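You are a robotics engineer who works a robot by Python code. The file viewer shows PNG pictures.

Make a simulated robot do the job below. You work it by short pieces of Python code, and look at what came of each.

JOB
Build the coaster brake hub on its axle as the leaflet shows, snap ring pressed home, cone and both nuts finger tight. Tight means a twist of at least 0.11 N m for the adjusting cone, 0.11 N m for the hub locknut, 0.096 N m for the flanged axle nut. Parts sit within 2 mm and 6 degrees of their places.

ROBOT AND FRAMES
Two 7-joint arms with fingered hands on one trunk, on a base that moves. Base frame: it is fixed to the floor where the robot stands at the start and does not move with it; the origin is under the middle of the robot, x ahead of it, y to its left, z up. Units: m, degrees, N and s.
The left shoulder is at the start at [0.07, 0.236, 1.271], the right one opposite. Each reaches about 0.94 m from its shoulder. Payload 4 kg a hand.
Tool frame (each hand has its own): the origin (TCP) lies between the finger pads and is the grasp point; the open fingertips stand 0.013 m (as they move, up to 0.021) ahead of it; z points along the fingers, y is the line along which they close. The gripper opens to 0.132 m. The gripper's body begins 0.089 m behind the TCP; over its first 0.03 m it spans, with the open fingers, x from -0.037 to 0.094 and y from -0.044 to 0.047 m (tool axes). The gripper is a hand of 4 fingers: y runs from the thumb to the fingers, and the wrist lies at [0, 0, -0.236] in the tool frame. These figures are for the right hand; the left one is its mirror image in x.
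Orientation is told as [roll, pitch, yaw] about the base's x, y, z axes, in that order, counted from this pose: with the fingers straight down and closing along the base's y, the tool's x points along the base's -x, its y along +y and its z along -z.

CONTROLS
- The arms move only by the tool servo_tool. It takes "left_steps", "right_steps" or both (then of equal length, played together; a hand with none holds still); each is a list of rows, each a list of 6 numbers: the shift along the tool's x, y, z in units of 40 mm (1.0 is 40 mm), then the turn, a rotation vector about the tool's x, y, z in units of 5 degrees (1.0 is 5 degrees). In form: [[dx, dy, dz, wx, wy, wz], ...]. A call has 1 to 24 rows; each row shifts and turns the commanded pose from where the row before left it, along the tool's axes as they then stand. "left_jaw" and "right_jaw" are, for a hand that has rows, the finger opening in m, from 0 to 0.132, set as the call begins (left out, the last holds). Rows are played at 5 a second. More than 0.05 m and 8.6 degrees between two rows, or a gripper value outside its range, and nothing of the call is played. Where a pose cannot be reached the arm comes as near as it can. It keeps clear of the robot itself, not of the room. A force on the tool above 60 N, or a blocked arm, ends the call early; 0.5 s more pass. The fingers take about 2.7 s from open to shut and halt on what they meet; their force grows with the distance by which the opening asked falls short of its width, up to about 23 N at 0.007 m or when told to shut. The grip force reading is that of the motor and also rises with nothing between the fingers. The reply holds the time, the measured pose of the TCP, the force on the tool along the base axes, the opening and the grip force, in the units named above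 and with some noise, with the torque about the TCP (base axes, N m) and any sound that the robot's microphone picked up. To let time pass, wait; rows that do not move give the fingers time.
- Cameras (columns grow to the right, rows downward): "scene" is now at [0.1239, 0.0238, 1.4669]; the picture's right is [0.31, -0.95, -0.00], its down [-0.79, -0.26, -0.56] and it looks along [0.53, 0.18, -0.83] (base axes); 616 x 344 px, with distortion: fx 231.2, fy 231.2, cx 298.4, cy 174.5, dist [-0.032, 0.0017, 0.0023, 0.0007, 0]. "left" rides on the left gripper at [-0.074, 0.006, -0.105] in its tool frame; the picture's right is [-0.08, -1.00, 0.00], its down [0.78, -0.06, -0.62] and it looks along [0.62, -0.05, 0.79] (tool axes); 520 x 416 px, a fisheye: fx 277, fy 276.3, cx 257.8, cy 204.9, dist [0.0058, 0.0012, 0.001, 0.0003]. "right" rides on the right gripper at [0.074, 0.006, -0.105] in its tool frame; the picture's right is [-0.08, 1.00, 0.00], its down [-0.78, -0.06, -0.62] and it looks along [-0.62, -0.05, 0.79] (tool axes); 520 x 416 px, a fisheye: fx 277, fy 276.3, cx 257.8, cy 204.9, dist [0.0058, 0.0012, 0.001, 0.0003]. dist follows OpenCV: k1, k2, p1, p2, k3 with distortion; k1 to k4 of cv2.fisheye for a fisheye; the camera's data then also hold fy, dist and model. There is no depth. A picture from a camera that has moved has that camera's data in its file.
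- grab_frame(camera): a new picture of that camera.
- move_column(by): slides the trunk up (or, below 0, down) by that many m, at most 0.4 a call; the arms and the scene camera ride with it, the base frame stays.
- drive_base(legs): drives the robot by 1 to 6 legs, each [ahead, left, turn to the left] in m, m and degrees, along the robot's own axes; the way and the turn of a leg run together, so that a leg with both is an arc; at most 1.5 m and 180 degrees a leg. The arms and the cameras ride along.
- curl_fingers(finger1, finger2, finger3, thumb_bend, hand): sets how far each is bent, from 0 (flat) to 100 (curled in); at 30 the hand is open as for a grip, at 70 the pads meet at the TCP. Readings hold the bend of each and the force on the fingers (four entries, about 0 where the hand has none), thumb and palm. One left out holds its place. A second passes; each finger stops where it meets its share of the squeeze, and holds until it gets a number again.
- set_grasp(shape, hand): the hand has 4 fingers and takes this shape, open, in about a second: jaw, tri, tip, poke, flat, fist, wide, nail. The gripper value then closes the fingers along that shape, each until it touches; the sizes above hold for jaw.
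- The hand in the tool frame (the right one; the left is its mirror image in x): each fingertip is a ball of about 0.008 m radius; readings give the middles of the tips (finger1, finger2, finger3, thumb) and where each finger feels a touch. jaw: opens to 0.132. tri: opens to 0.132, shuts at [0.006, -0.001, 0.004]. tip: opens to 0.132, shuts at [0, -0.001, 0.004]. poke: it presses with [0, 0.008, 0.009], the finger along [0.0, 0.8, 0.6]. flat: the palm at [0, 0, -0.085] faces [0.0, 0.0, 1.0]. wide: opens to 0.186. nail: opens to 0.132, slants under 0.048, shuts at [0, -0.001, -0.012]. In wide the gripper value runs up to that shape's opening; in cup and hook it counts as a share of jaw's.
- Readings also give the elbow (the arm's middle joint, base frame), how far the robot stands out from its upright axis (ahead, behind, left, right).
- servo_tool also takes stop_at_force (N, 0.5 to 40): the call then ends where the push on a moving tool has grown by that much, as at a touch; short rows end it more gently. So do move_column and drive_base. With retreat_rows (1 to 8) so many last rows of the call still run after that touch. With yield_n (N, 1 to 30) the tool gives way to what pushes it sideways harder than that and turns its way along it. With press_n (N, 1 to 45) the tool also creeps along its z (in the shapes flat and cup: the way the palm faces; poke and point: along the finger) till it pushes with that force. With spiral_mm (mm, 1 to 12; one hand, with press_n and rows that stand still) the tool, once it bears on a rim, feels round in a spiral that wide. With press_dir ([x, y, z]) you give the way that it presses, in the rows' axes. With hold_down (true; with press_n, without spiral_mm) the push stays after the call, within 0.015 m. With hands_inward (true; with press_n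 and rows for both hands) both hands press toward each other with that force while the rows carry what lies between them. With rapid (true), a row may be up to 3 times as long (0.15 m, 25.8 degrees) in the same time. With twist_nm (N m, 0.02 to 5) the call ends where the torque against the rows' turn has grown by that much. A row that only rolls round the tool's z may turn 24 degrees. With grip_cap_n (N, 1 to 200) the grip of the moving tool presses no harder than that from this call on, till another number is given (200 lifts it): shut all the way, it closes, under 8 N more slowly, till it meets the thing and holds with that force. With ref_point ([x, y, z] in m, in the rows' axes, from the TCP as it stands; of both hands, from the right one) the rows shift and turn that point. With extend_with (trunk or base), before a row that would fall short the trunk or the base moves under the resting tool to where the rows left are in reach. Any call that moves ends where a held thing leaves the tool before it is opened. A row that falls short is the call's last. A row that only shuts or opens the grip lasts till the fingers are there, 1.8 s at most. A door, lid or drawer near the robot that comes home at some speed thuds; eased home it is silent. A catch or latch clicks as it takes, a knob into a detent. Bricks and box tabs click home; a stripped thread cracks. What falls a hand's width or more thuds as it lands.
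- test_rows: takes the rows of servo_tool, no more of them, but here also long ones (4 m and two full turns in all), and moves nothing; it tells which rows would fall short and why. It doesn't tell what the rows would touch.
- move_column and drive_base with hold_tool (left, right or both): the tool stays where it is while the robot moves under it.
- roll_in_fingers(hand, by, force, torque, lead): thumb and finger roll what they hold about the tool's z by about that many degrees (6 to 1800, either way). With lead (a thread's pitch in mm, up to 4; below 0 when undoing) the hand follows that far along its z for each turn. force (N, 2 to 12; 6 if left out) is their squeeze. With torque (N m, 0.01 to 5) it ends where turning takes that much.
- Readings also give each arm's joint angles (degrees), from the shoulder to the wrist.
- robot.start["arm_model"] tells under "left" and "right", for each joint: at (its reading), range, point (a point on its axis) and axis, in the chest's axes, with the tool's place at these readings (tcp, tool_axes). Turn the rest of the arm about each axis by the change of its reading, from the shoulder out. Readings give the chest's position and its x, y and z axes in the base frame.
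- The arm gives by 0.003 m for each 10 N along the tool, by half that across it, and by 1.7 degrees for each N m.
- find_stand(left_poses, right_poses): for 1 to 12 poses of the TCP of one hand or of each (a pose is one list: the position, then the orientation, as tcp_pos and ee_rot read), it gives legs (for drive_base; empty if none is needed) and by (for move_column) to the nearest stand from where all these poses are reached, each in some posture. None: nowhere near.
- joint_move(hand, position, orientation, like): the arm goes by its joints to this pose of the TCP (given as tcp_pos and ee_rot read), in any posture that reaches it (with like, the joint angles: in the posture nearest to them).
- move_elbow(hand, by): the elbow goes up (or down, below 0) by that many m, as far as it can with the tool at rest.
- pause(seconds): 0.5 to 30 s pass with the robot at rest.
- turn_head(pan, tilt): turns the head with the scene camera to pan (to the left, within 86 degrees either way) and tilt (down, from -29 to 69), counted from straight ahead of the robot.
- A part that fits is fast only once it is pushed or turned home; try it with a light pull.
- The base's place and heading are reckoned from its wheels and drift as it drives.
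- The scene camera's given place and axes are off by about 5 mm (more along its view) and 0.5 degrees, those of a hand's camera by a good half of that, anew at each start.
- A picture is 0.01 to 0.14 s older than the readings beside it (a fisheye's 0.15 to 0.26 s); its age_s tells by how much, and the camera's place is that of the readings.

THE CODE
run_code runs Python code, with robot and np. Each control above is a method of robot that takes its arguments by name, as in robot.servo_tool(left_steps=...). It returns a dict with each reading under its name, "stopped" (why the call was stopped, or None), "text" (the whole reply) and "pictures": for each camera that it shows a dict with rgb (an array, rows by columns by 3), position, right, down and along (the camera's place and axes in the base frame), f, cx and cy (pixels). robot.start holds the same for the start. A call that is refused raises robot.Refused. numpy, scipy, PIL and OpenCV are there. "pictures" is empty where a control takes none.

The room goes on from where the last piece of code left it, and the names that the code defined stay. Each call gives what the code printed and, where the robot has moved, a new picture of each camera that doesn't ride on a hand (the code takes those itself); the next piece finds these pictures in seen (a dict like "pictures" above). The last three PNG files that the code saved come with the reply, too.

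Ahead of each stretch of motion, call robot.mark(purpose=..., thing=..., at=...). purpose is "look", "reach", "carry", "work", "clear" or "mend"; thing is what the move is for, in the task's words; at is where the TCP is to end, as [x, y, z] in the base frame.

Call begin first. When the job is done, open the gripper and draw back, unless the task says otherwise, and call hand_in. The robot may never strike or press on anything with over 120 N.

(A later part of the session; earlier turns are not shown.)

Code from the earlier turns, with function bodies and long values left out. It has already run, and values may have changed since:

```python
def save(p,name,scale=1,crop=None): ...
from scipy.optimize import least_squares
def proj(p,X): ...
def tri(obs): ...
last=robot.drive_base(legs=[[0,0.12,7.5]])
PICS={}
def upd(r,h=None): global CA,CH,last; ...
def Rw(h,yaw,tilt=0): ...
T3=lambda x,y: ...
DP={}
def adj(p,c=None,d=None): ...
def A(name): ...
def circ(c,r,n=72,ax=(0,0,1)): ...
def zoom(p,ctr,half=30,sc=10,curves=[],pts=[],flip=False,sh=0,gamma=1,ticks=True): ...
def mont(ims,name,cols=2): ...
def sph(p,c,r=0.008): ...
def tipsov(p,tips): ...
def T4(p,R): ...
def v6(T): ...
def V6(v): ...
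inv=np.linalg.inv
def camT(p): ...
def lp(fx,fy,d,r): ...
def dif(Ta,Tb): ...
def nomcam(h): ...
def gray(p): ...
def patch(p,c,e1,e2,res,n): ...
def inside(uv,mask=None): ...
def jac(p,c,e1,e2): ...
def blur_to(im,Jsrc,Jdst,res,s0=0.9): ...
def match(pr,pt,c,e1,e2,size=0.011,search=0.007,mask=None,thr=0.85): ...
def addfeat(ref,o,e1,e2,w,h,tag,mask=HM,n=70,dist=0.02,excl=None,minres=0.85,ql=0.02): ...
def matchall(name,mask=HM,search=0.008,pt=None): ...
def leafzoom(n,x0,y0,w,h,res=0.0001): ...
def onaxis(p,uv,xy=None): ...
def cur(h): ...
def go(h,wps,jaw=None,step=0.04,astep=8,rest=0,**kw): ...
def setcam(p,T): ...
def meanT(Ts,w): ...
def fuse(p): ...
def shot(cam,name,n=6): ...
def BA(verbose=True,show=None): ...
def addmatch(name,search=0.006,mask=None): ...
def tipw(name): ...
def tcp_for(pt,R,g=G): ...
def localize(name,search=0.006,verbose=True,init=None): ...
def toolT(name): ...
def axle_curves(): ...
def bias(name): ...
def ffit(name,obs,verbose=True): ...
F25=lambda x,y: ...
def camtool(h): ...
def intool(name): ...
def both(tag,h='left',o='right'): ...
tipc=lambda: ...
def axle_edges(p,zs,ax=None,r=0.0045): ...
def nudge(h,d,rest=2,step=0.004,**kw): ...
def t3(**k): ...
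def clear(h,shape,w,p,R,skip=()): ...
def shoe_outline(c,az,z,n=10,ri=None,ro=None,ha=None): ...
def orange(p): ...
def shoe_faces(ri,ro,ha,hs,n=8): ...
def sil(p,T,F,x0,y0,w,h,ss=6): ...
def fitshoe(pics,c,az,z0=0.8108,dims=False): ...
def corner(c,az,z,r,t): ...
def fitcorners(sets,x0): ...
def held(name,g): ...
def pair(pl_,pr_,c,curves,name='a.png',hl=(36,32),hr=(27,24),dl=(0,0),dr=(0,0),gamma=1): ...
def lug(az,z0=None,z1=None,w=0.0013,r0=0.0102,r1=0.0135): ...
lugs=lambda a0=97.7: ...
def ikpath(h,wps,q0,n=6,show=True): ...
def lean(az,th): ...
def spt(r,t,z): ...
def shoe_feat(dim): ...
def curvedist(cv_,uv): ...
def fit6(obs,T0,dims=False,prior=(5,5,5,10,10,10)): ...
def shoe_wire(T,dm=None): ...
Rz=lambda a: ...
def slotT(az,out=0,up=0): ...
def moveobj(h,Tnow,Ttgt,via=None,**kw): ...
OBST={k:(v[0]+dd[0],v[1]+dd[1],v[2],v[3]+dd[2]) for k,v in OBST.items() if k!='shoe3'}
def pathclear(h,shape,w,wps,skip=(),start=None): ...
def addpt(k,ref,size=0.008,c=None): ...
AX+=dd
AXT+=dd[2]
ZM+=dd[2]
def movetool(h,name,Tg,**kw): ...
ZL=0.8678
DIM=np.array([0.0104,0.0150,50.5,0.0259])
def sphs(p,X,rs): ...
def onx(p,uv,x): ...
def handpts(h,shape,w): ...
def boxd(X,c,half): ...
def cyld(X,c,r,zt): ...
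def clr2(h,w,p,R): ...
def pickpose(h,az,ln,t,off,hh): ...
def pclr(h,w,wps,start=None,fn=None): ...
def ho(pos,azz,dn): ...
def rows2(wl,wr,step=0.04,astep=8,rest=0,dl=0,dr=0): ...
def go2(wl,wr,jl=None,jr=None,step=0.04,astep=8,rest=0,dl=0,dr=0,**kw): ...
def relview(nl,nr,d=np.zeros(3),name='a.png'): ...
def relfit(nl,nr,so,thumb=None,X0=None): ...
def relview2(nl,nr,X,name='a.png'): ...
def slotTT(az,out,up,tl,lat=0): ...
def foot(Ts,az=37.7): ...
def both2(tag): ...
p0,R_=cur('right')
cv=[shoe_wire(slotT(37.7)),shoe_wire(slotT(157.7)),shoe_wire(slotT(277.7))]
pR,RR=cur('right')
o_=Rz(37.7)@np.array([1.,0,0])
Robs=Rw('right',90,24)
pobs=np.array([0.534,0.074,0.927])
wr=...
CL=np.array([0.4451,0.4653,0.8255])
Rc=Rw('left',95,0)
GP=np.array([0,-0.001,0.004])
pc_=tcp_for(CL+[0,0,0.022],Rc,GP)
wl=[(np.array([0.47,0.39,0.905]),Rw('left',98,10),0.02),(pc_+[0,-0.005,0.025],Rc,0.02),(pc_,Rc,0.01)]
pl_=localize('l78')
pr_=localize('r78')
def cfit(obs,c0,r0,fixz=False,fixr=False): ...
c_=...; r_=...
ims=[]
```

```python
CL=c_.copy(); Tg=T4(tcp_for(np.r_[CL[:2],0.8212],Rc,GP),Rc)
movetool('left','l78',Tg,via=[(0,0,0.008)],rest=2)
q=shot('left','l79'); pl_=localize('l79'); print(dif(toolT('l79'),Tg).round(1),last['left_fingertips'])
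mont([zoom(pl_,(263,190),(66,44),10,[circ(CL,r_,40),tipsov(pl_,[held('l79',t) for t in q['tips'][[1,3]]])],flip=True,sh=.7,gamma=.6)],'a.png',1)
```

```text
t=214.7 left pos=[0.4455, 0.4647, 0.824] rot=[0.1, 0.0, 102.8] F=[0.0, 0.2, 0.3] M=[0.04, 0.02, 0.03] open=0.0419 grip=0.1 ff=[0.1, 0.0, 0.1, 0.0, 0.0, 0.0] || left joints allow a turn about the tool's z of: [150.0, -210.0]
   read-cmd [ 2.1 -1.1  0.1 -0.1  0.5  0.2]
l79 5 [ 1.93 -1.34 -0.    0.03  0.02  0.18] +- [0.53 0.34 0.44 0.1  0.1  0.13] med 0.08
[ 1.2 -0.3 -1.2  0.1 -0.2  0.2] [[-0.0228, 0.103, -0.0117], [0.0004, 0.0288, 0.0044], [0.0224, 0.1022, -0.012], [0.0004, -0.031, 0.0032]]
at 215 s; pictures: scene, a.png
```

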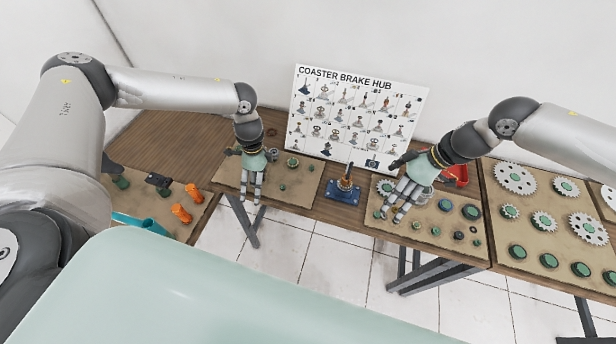

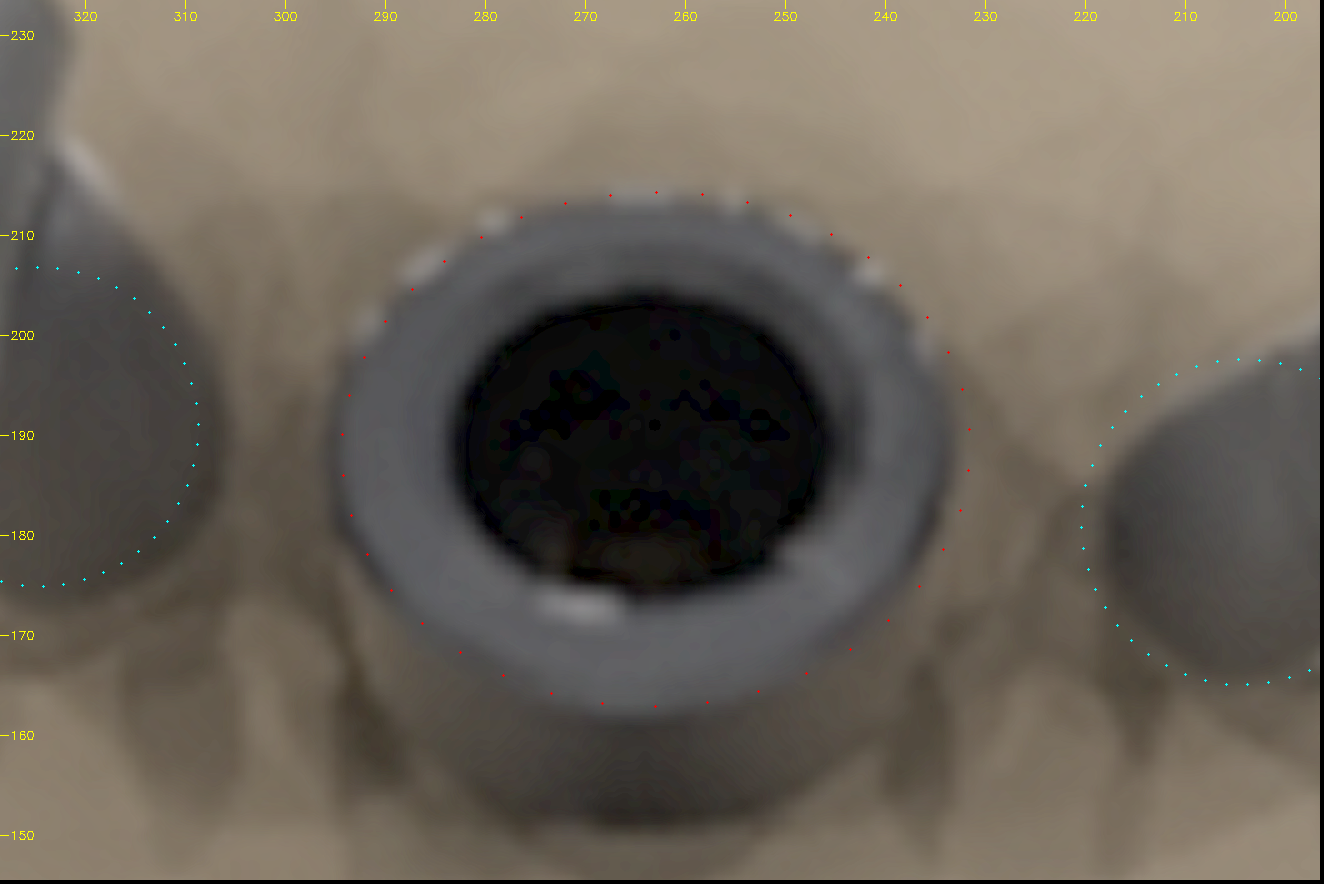

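```python
go('left',[],rest=4,jaw=0,grip_cap_n=7); print(last['left_fingertips'],last.get('left_touch'),last.get('left_mean force'))
q=shot('left','l80')
ok=last['left_finger forces'][1]>2 and last['left_opening']>0.02
if ok:
    p0,R_=cur('left'); Rc=Rw('left',92,0)
    ph=tcp_for(np.r_[AX[:2],AXT+0.012+0.006],Rc,GP)-np.array([0.0008,0.0005,0])
    robot.mark(purpose='carry',thing='clutch cone',at=[float(AX[0]),float(AX[1]),0.905])
    wp=[(p0+[0,0,0.016],R_,0.008),(p0+[0.008,-0.03,0.08],R_,0.03),(np.array([0.50,0.28,0.995]),Rc,0.04),(ph+[0,0.012,0.012],Rc,0.03),(ph,Rc,0.008)]
    print(pathclear('left','tip',0.028,wp,skip=['clutch'])); del OBST['clutch']
    go('left',wp,rest=2); print(last.get('left_touch'))
    pl_,pr_=both('81')
    c=held('l81',[0,-0.001,-0.0015]); print(c)
    pair(pl_,pr_,c-[0,0,0.008],[circ(c,0.0145,40),circ(c-[0,0,0.0175],0.0095,30),circ(np.r_[AX[:2],AXT],0.0045,16)],hl=(44,44),hr=(36,36),gamma=.6)
```

```text
t=216.4 left pos=[0.4455, 0.4647, 0.824] rot=[-0.1, -0.1, 102.9] F=[0.1, -0.9, 0.4] M=[0.0, -0.02, -0.03] open=0.0266 grip=6.2 ff=[0.1, 5.6, 0.0, 0.0, 5.7, 0.1] || left joints allow a turn about the tool's z of: [150.0, -210.0]
   read-cmd [ 2.1 -1.1  0.1  0.1  0.3  0.3]
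[[-0.0226, 0.0917, -0.0027], [-0.0007, 0.0189, 0.0046], [0.0236, 0.0916, -0.0028], [-0.0005, -0.0238, 0.0026]] [None, [0.0003, 0.0128, 0.0049], None, [0.0, -0.016, 0.0032]] [0.0, 0.19, 0.01]
[(0.026, 'driver'), (0.03, 'driver'), (0.058, 'driver'), (0.025, 'axle'), (0.014, 'axle')]
t=220.9 left pos=[0.5235, 0.1935, 0.9937] rot=[0.5, -0.1, 100.1] F=[-0.2, -0.1, -0.6] M=[0.0, 0.01, 0.01] open=0.0265 grip=7.6 ff=[0.0, 5.5, 0.0, 0.1, 5.5, 0.1] || left joints allow a turn about the tool's z of: [180.0, -180.0]
   read-cmd [3.1 1.2 2.2 0.  0.5 0.4]
[None, [-0.0004, 0.0139, 0.0048], None, [0.0, -0.016, 0.0034]]
l81 32 [ 2.13 -0.84  0.17 -0.01  0.13  0.06] +- [0.17 0.21 0.18 0.05 0.06 0.04] med 0.09
r81 23 [-0.71 -0.42 -1.19  0.04 -0.05  0.11] +- [0.14 0.13 0.17 0.04 0.04 0.04] med 0.04
[0.5248 0.1918 0.994 ]
at 221 s; pictures: scene, a.png
```

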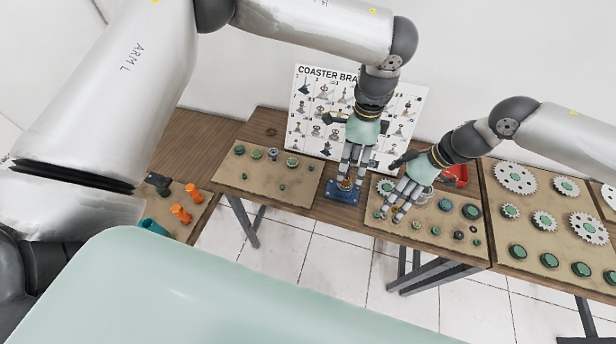

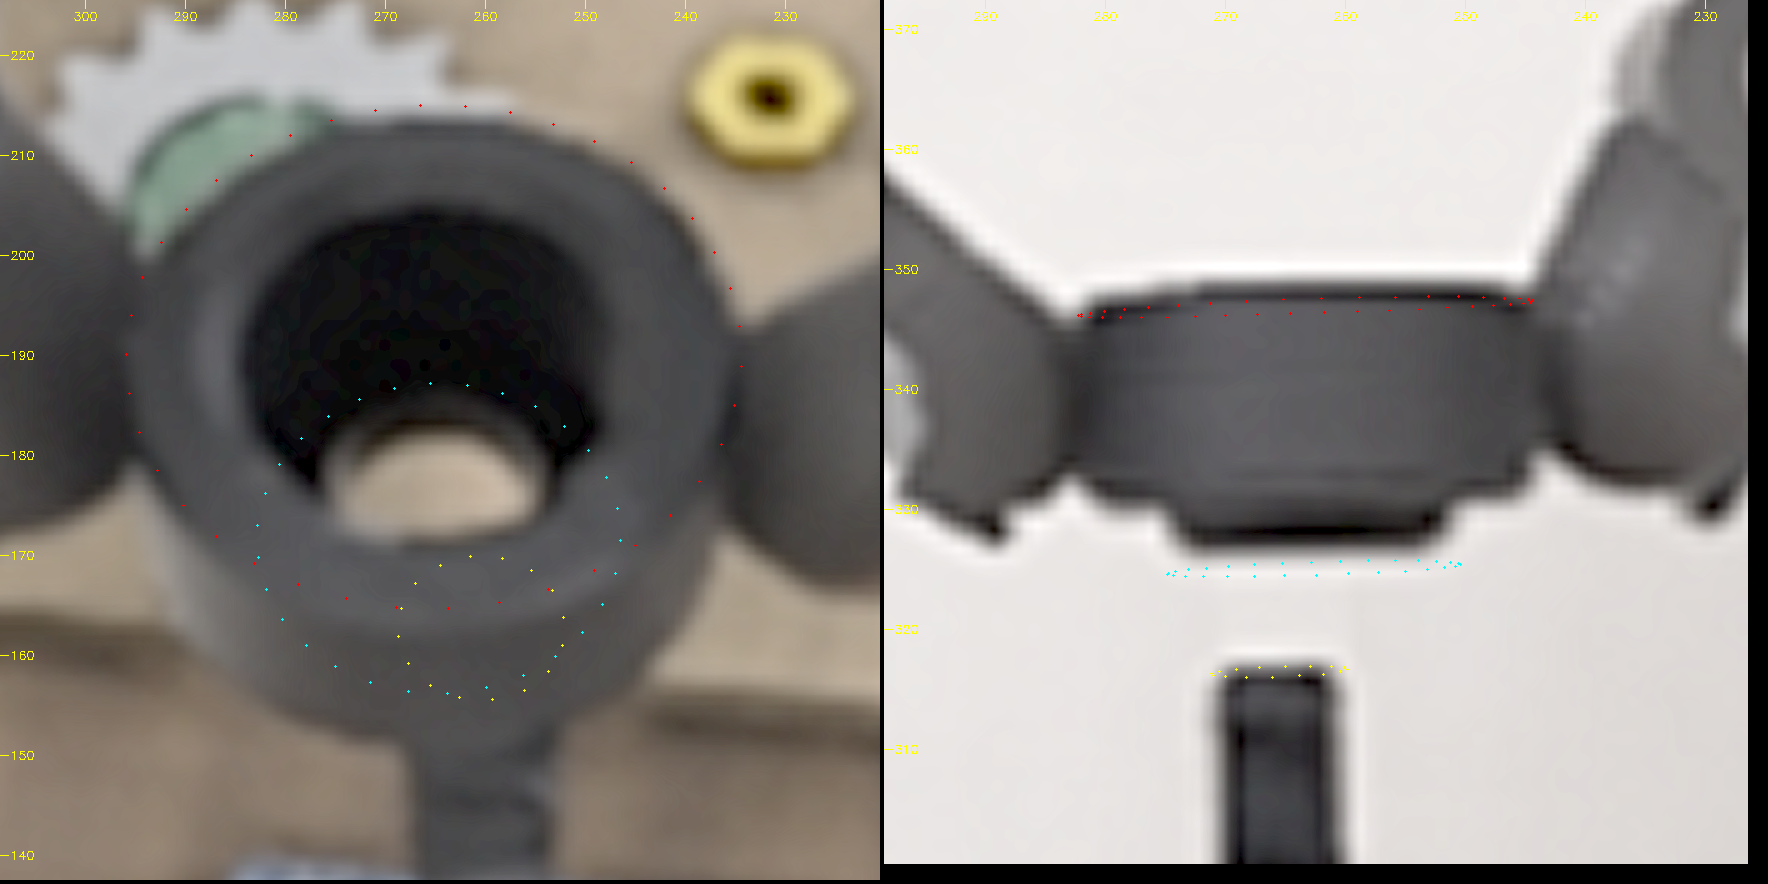

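```python
cc,e=tri([(pl_,(264.6,188.8)),(pr_,(263.4,347.6))]); print(cc,e,cc[:2]-AX[:2])
c2,r2=cfit([(pl_,[(295.5,190),(234.7,187),(264,213.5),(264,162.7),(286,206.5),(243,205.5)]),(pr_,[(262,348.3)])],cc,0.0145,fixr=True); print(c2,c2[:2]-AX[:2])
print(axle_edges(pr_,np.arange(0.95,0.966,0.002)),axle_edges(pl_,np.arange(0.91,0.945,0.003)))
gC=(inv(toolT('l81'))@np.r_[(cc+c2)/2,1])[:3]; print(gC)
d=np.r_[AX[:2],AXT+0.0168+0.0025]-(cc+c2)/2; print(d)
nudge('left',d,rest=2,step=0.003)
pl_,pr_=both('82'); c=held('l82',gC); print(c-np.r_[AX[:2],AXT+0.0168])
pair(pl_,pr_,c-[0,0,0.008],[circ(c,0.0145,40),circ(c-[0,0,0.0168],0.009,30),circ(np.r_[AX[:2],AXT],0.0045,16)],hl=(44,44),hr=(36,36),gamma=.6)
```

```text
[0.5244 0.1936 0.9945] [0.6, 0.4] [0.0021 0.0006]
cfit [ 0.16 -0.5  -0.23 -0.  ] rms 0.2 sd [0.13 0.24 0.28 0.01]
[0.5245 0.1931 0.9943] [0.0023 0.0001]
(array([-0.9951, -0.0989,  0.    ]), array([0.1652, 4.1535]), array([0.0397, 0.0622])) (array([ 0.9661,  0.2583, -0.    ]), array([-0.0229,  4.5342]), array([0.1461, 0.154 ]))
[-0.0015 -0.0009 -0.0019]
[-0.0022 -0.0004 -0.0056]
t=222.0 left pos=[0.5209, 0.192, 0.9863] rot=[0.5, -0.1, 100.1] F=[0.1, -0.2, -1.2] M=[-0.02, 0.0, -0.02] open=0.0265 grip=7.1 ff=[0.0, 5.6, 0.0, 0.0, 5.5, 0.1] || left joints allow a turn about the tool's z of: [180.0, -180.0]
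   read-cmd [2.7 0.1 0.3 0.  0.5 0.4]
l82 32 [1.24 0.49 0.01 0.   0.1  0.1 ] +- [0.15 0.2  0.18 0.05 0.06 0.04] med 0.08
r82 23 [-0.76 -0.32 -1.23  0.03 -0.05  0.11] +- [0.14 0.13 0.17 0.04 0.04 0.04] med 0.04
[-0.0009  0.001   0.0018]
at 222 s; pictures: scene, a.png
```

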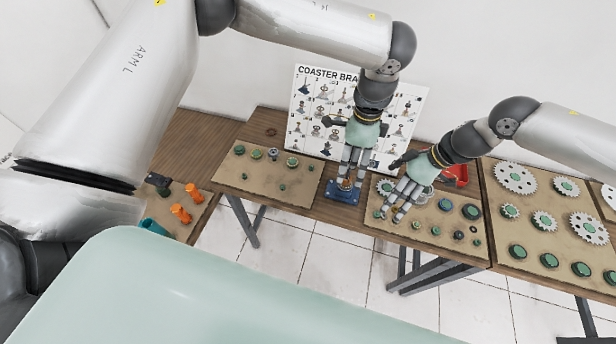

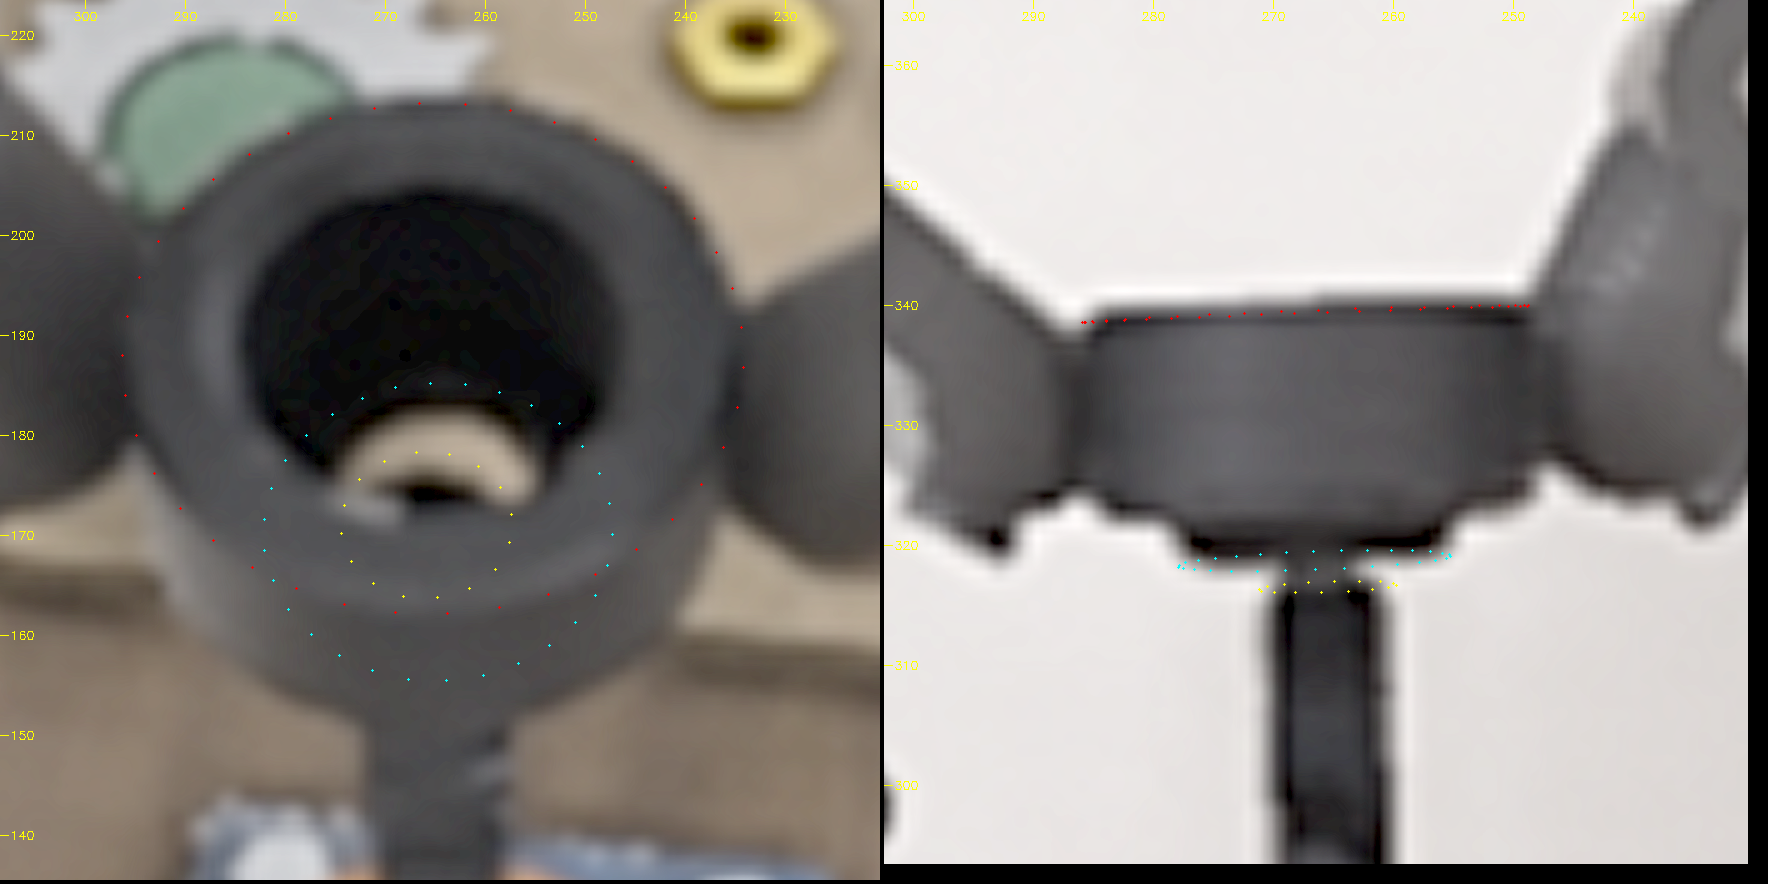

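```python
p0,R_=cur('left'); p1=p0+[0.0007,-0.0008,0]; zt=c[2]
go('left',[(p1+[0,0,-0.001],R_,0.002),(p1+[0,0,-0.009],R_,0.002),(p1+[0,0,0.916-zt],R_,0.005)],stop_at_force=3,rest=2)
pl_,pr_=both('83'); c=held('l83',gC); print(c-np.r_[AX[:2],0],last.get('left_touch'),last.get('left_mean force'))
pair(pl_,pr_,c-[0,0,0.012],[circ(c,0.0145,40),circ(c-[0,0,0.0168],0.009,30),circ(np.r_[AX[:2],ZL+DIM[3]],0.015,40)],hl=(44,44),hr=(31,31),gamma=.6)
```

```text
t=226.2 left pos=[0.5209, 0.1913, 0.9138] rot=[0.5, -0.1, 100.1] F=[0.3, 0.2, -0.7] M=[0.0, -0.01, 0.0] open=0.0265 grip=7.4 ff=[0.0, 5.3, 0.0, 0.1, 6.1, 0.1] || left joints allow a turn about the tool's z of: [180.0, -180.0]
   read-cmd [ 2.   0.2 -0.1  0.   0.5  0.4]
l83 15 [ 1.23  0.27 -1.08  0.02  0.15  0.06] +- [0.12 0.17 0.24 0.06 0.08 0.05] med 0.07
r83 23 [-0.61 -0.3  -1.27  0.02 -0.04  0.1 ] +- [0.14 0.13 0.17 0.04 0.04 0.04] med 0.04
[-0.0007  0.      0.9147] [None, [0.0003, 0.0137, 0.0047], None, [0.0004, -0.0166, 0.0025]] [0.22, 0.72, -0.7]
at 226 s; pictures: scene, a.png
```

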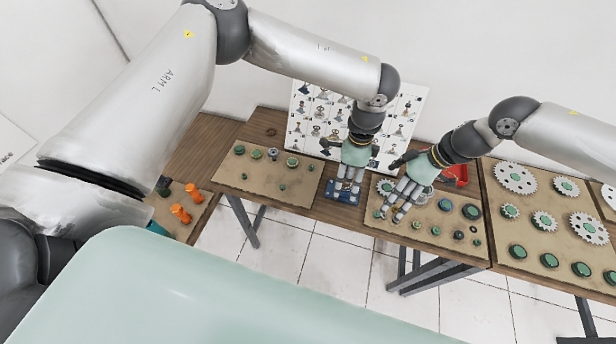

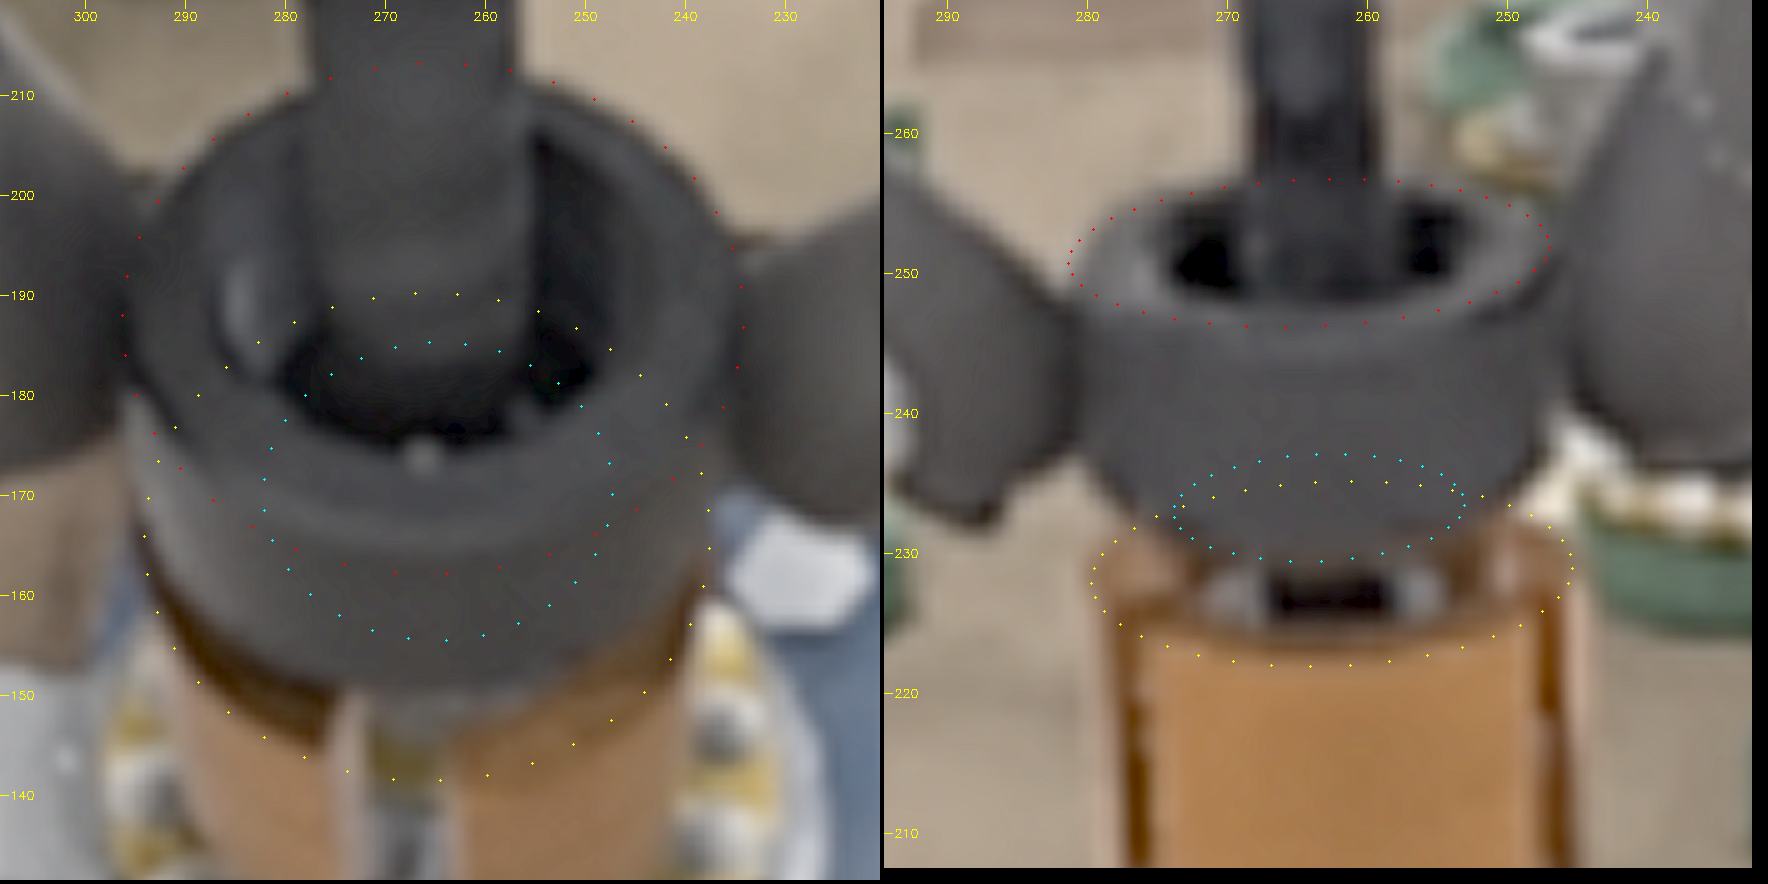

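```python
nudge('left',[0.0004,0,-0.0063],rest=2,step=0.0016,stop_at_force=2)
pl_,pr_=both('84'); c=held('l84',gC); print(c-np.r_[AX[:2],0],last.get('left_touch'),last.get('left_mean force'))
pair(pl_,pr_,c-[0,0,0.014],[circ(c,0.0145,40),circ(np.r_[AX[:2],ZL+DIM[3]],0.015,40)],hl=(44,44),hr=(31,31),gamma=.6)
```

```text
t=227.6 left pos=[0.5223, 0.1918, 0.9072] rot=[0.5, -0.1, 100.1] F=[0.3, 1.4, 0.7] M=[-0.02, -0.01, -0.01] open=0.0278 grip=6.2 ff=[0.0, 6.2, 0.0, 0.0, 6.7, 0.0] || left joints allow a turn about the tool's z of: [180.0, -180.0]
   read-cmd [ 3.   0.7 -0.4  0.   0.5  0.4]
l84 13 [ 1.35  0.29 -0.21 -0.01  0.1   0.1 ] +- [0.14 0.17 0.27 0.07 0.1  0.05] med 0.06
r84 23 [-0.79 -0.24 -1.06  0.03 -0.04  0.11] +- [0.14 0.13 0.17 0.04 0.04 0.04] med 0.05
[0.0002 0.0003 0.9092] [None, [0.0006, 0.0142, 0.005], None, [0.0003, -0.0154, 0.0029]] [-0.05, 1.05, 1.02]
at 228 s; pictures: scene, a.png
```

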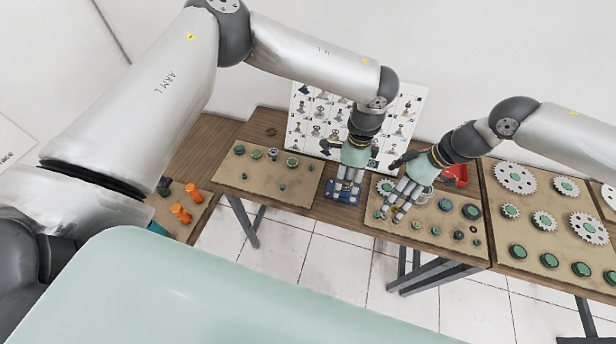

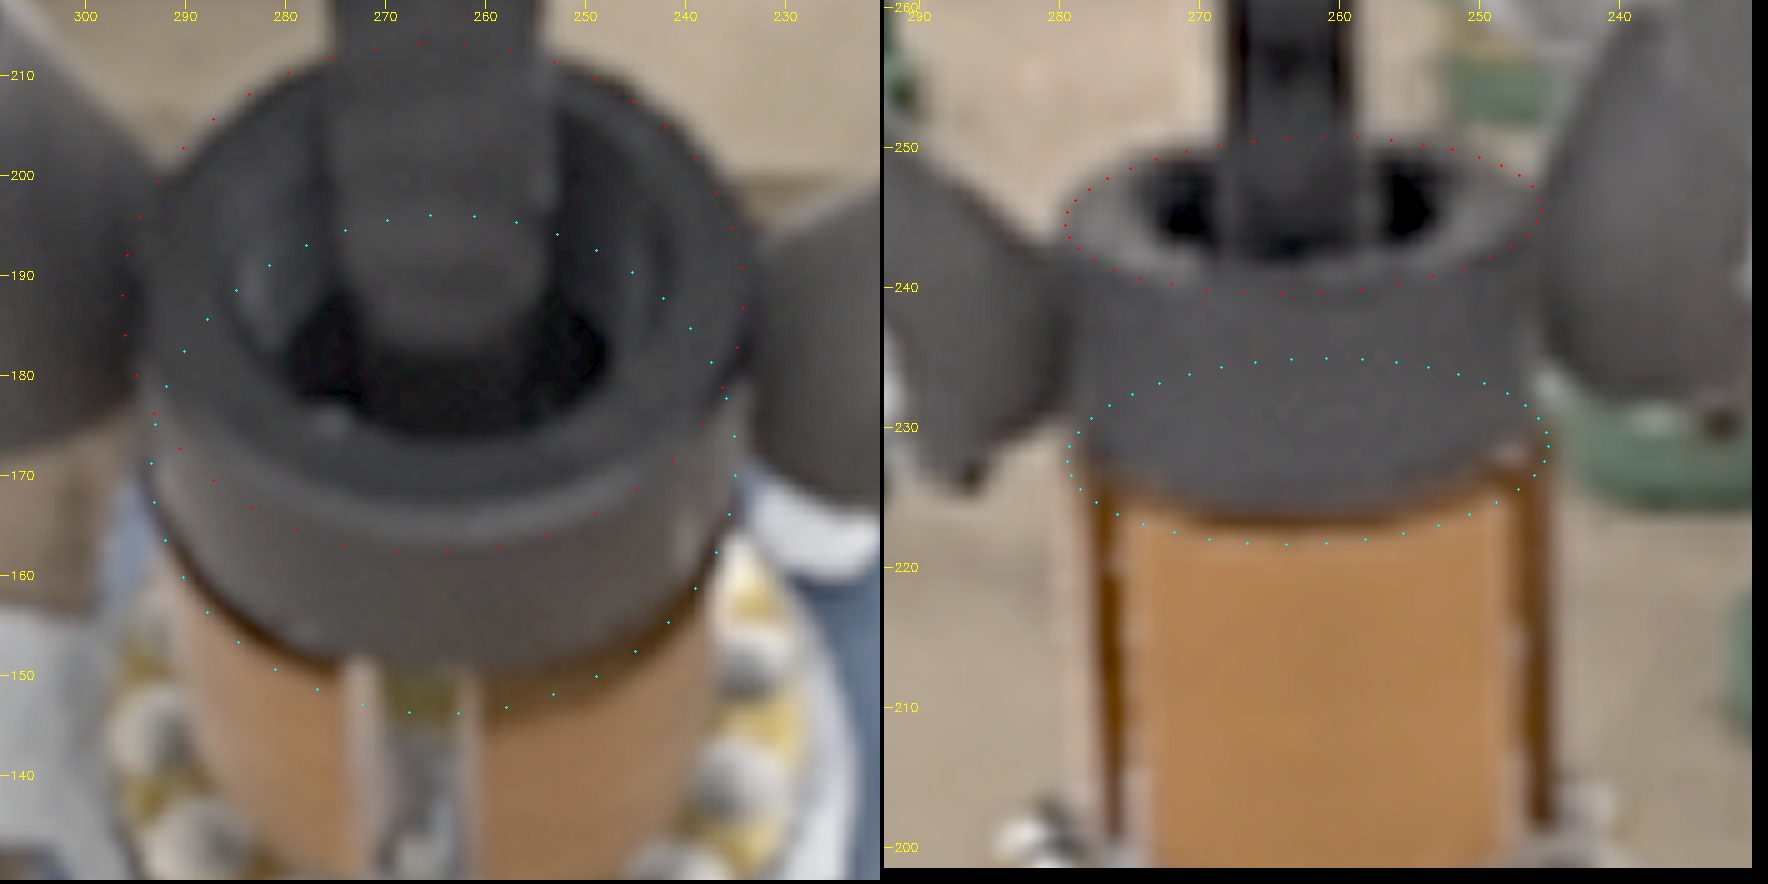

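```python
pL,RL=cur('left')
robot.mark(purpose='clear',thing='clutch cone',at=list(map(float,pL)))
go('left',[],jaw=0.05,rest=3)
pl_,pr_=both('85')
pair(pl_,pr_,np.r_[AX[:2],0.895],[circ(np.r_[AX[:2],0.9085],0.0145,40),circ(np.r_[AX[:2],ZL+DIM[3]],0.015,40)],hl=(44,44),hr=(31,31),gamma=.6)
SHL=np.array([0.588,-0.032,0.88])
robot.mark(purpose='reach',thing='hub shell',at=[0.588,-0.032,0.875])
upd(robot.set_grasp(shape='jaw',hand='right'),'right')
go('right',[(np.array([0.565,0.01,0.94]),Rw('right',90,10),0.025),(np.array([0.587,-0.032,0.925]),Rw('right',90,0),0.016)],jaw=0.1,rest=2)
shot('right','r86'); pr_=localize('r86'); save(pr_['rgb'][::-1,::-1],'b.png',3)
```

```text
t=229.6 left pos=[0.522, 0.1913, 0.9067] rot=[0.5, -0.1, 100.1] F=[0.0, -0.5, 0.5] M=[-0.03, 0.02, -0.01] open=0.0498 grip=0.1 ff=[0.1, 0.1, 0.0, 0.0, 0.1, 0.0] || left joints allow a turn about the tool's z of: [180.0, -180.0]
   read-cmd [ 2.7  0.2 -0.9  0.   0.5  0.4]
l85 13 [ 1.36  0.09 -0.72 -0.04  0.13  0.07] +- [0.13 0.17 0.21 0.07 0.08 0.05] med 0.09
r85 23 [-0.72 -0.36 -1.18  0.03 -0.05  0.1 ] +- [0.14 0.13 0.17 0.04 0.04 0.04] med 0.04
t=230.5 right pos=[0.5343, 0.0734, 0.9253] rot=[-0.1, -24.4, 97.9] F=[0.0, -0.1, -0.5] M=[0.01, -0.01, -0.03] open=0.1314 grip=0.0 ff=[0.0, 0.2, 0.1, 0.0, 0.1, 0.0] 
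t=233.3 right pos=[0.5875, -0.0323, 0.9233] rot=[0.0, -0.1, 97.8] F=[-0.5, -0.9, -0.2] M=[0.01, -0.01, -0.02] open=0.0998 grip=0.1 ff=[0.0, 0.1, 0.0, 0.1, 0.1, 0.0] || right joints allow a turn about the tool's z of: [210.0, -150.0]
   read-cmd [ 0.5 -0.3 -1.7  0.1  0.   0.1]
r86 18 [-0.73 -0.66 -1.24 -0.12  0.12  0.12] +- [0.29 0.19 0.31 0.07 0.06 0.06] med 0.10
at 233 s; pictures: scene, a.png, b.png
```

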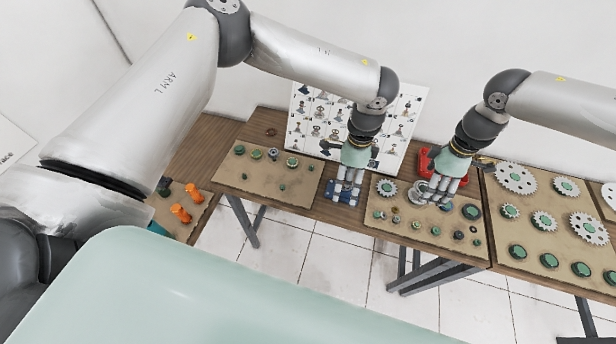

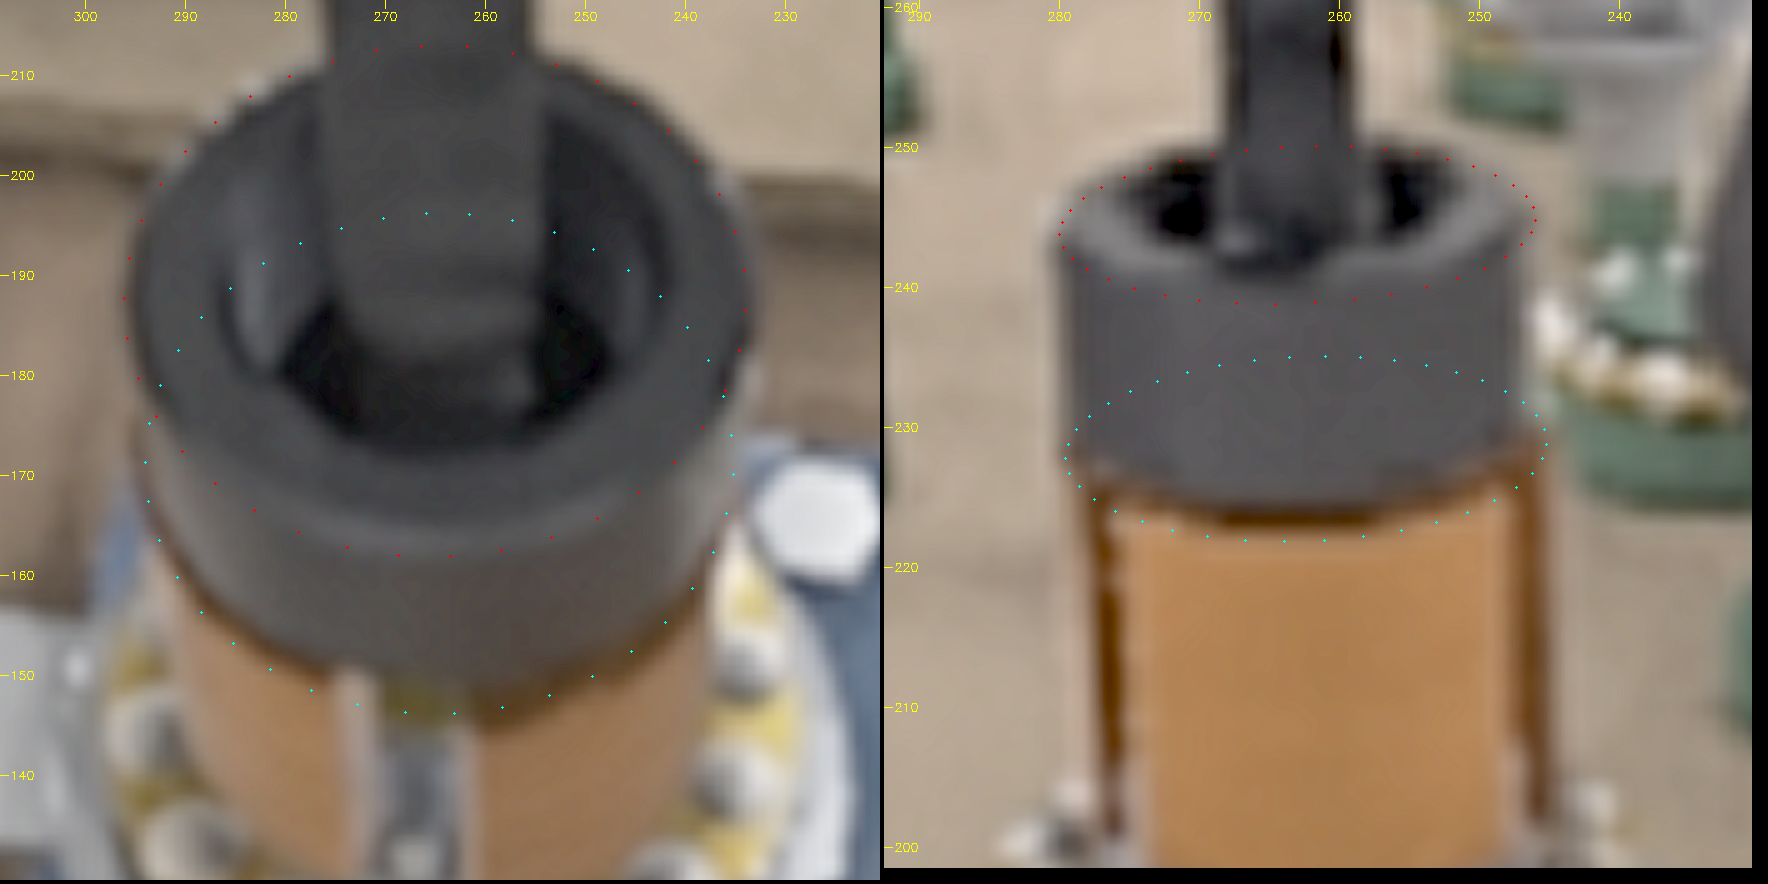

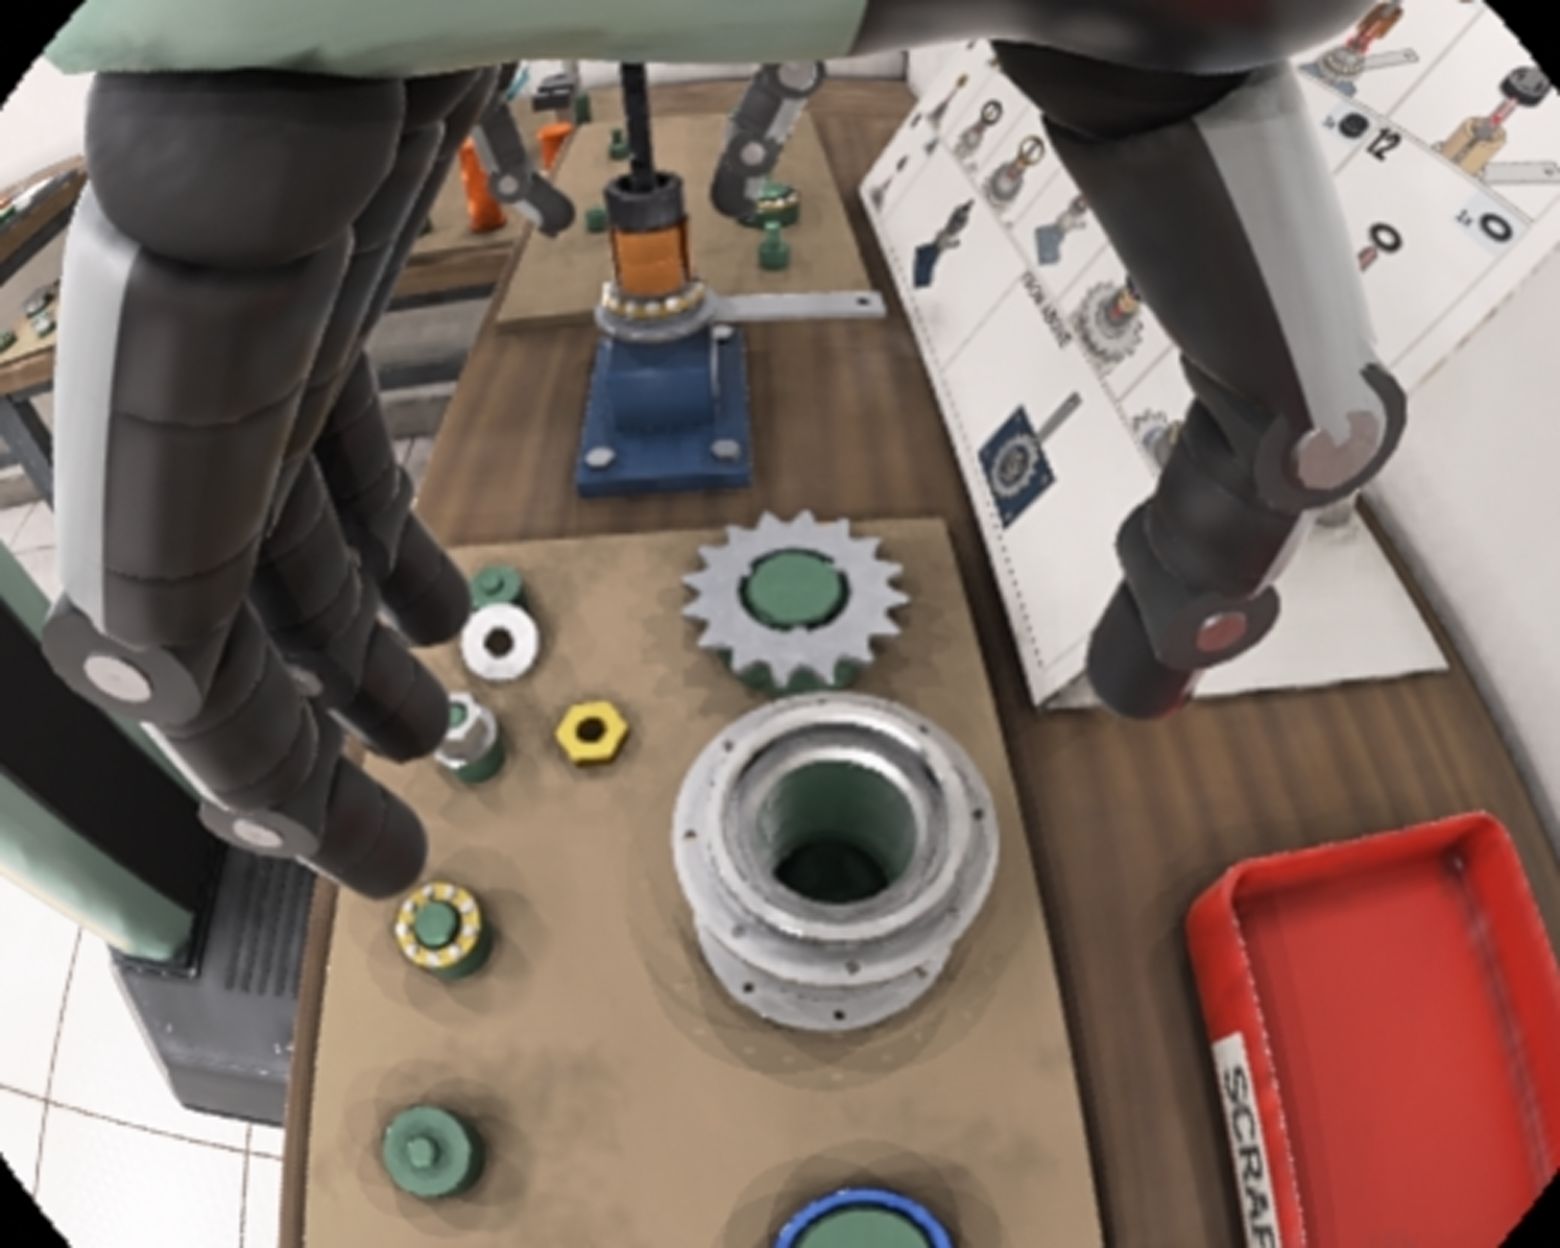

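```python
ims=[zoom(pr_,(242,133),(62,62),7,flip=True,sh=.7)]
p=A('l60'); ims.append(zoom(p,proj(p,SHL-[0,0,0.03]),(43,43),10,flip=True,sh=.7,gamma=.8))
mont(ims,'a.png')
for n in PICS:
    if n in DP and PICS[n]['cam']!='scene':
        p=A(n); u=proj(p,SHL); d=SHL-p['position']
        if 30<u[0]<490 and 30<u[1]<350 and d@p['along']>0 and np.linalg.norm(d)<0.36: print(n,u.round(),np.linalg.norm(d).round(2),end='; ')
```

```text
l5 [260. 273.] 0.36; l6 [259. 283.] 0.36; l19 [270. 350.] 0.33; l30 [412. 153.] 0.35; l31 [426. 133.] 0.33; l32 [427. 132.] 0.33; l33 [427. 132.] 0.33; l34 [427. 132.] 0.33; l35 [415. 130.] 0.36; r72 [489. 231.] 0.3; l83 [268. 338.] 0.34; l84 [267. 342.] 0.34; l85 [267. 342.] 0.34; r86 [258. 147.] 0.16;
at 233 s; pictures: a.png
```

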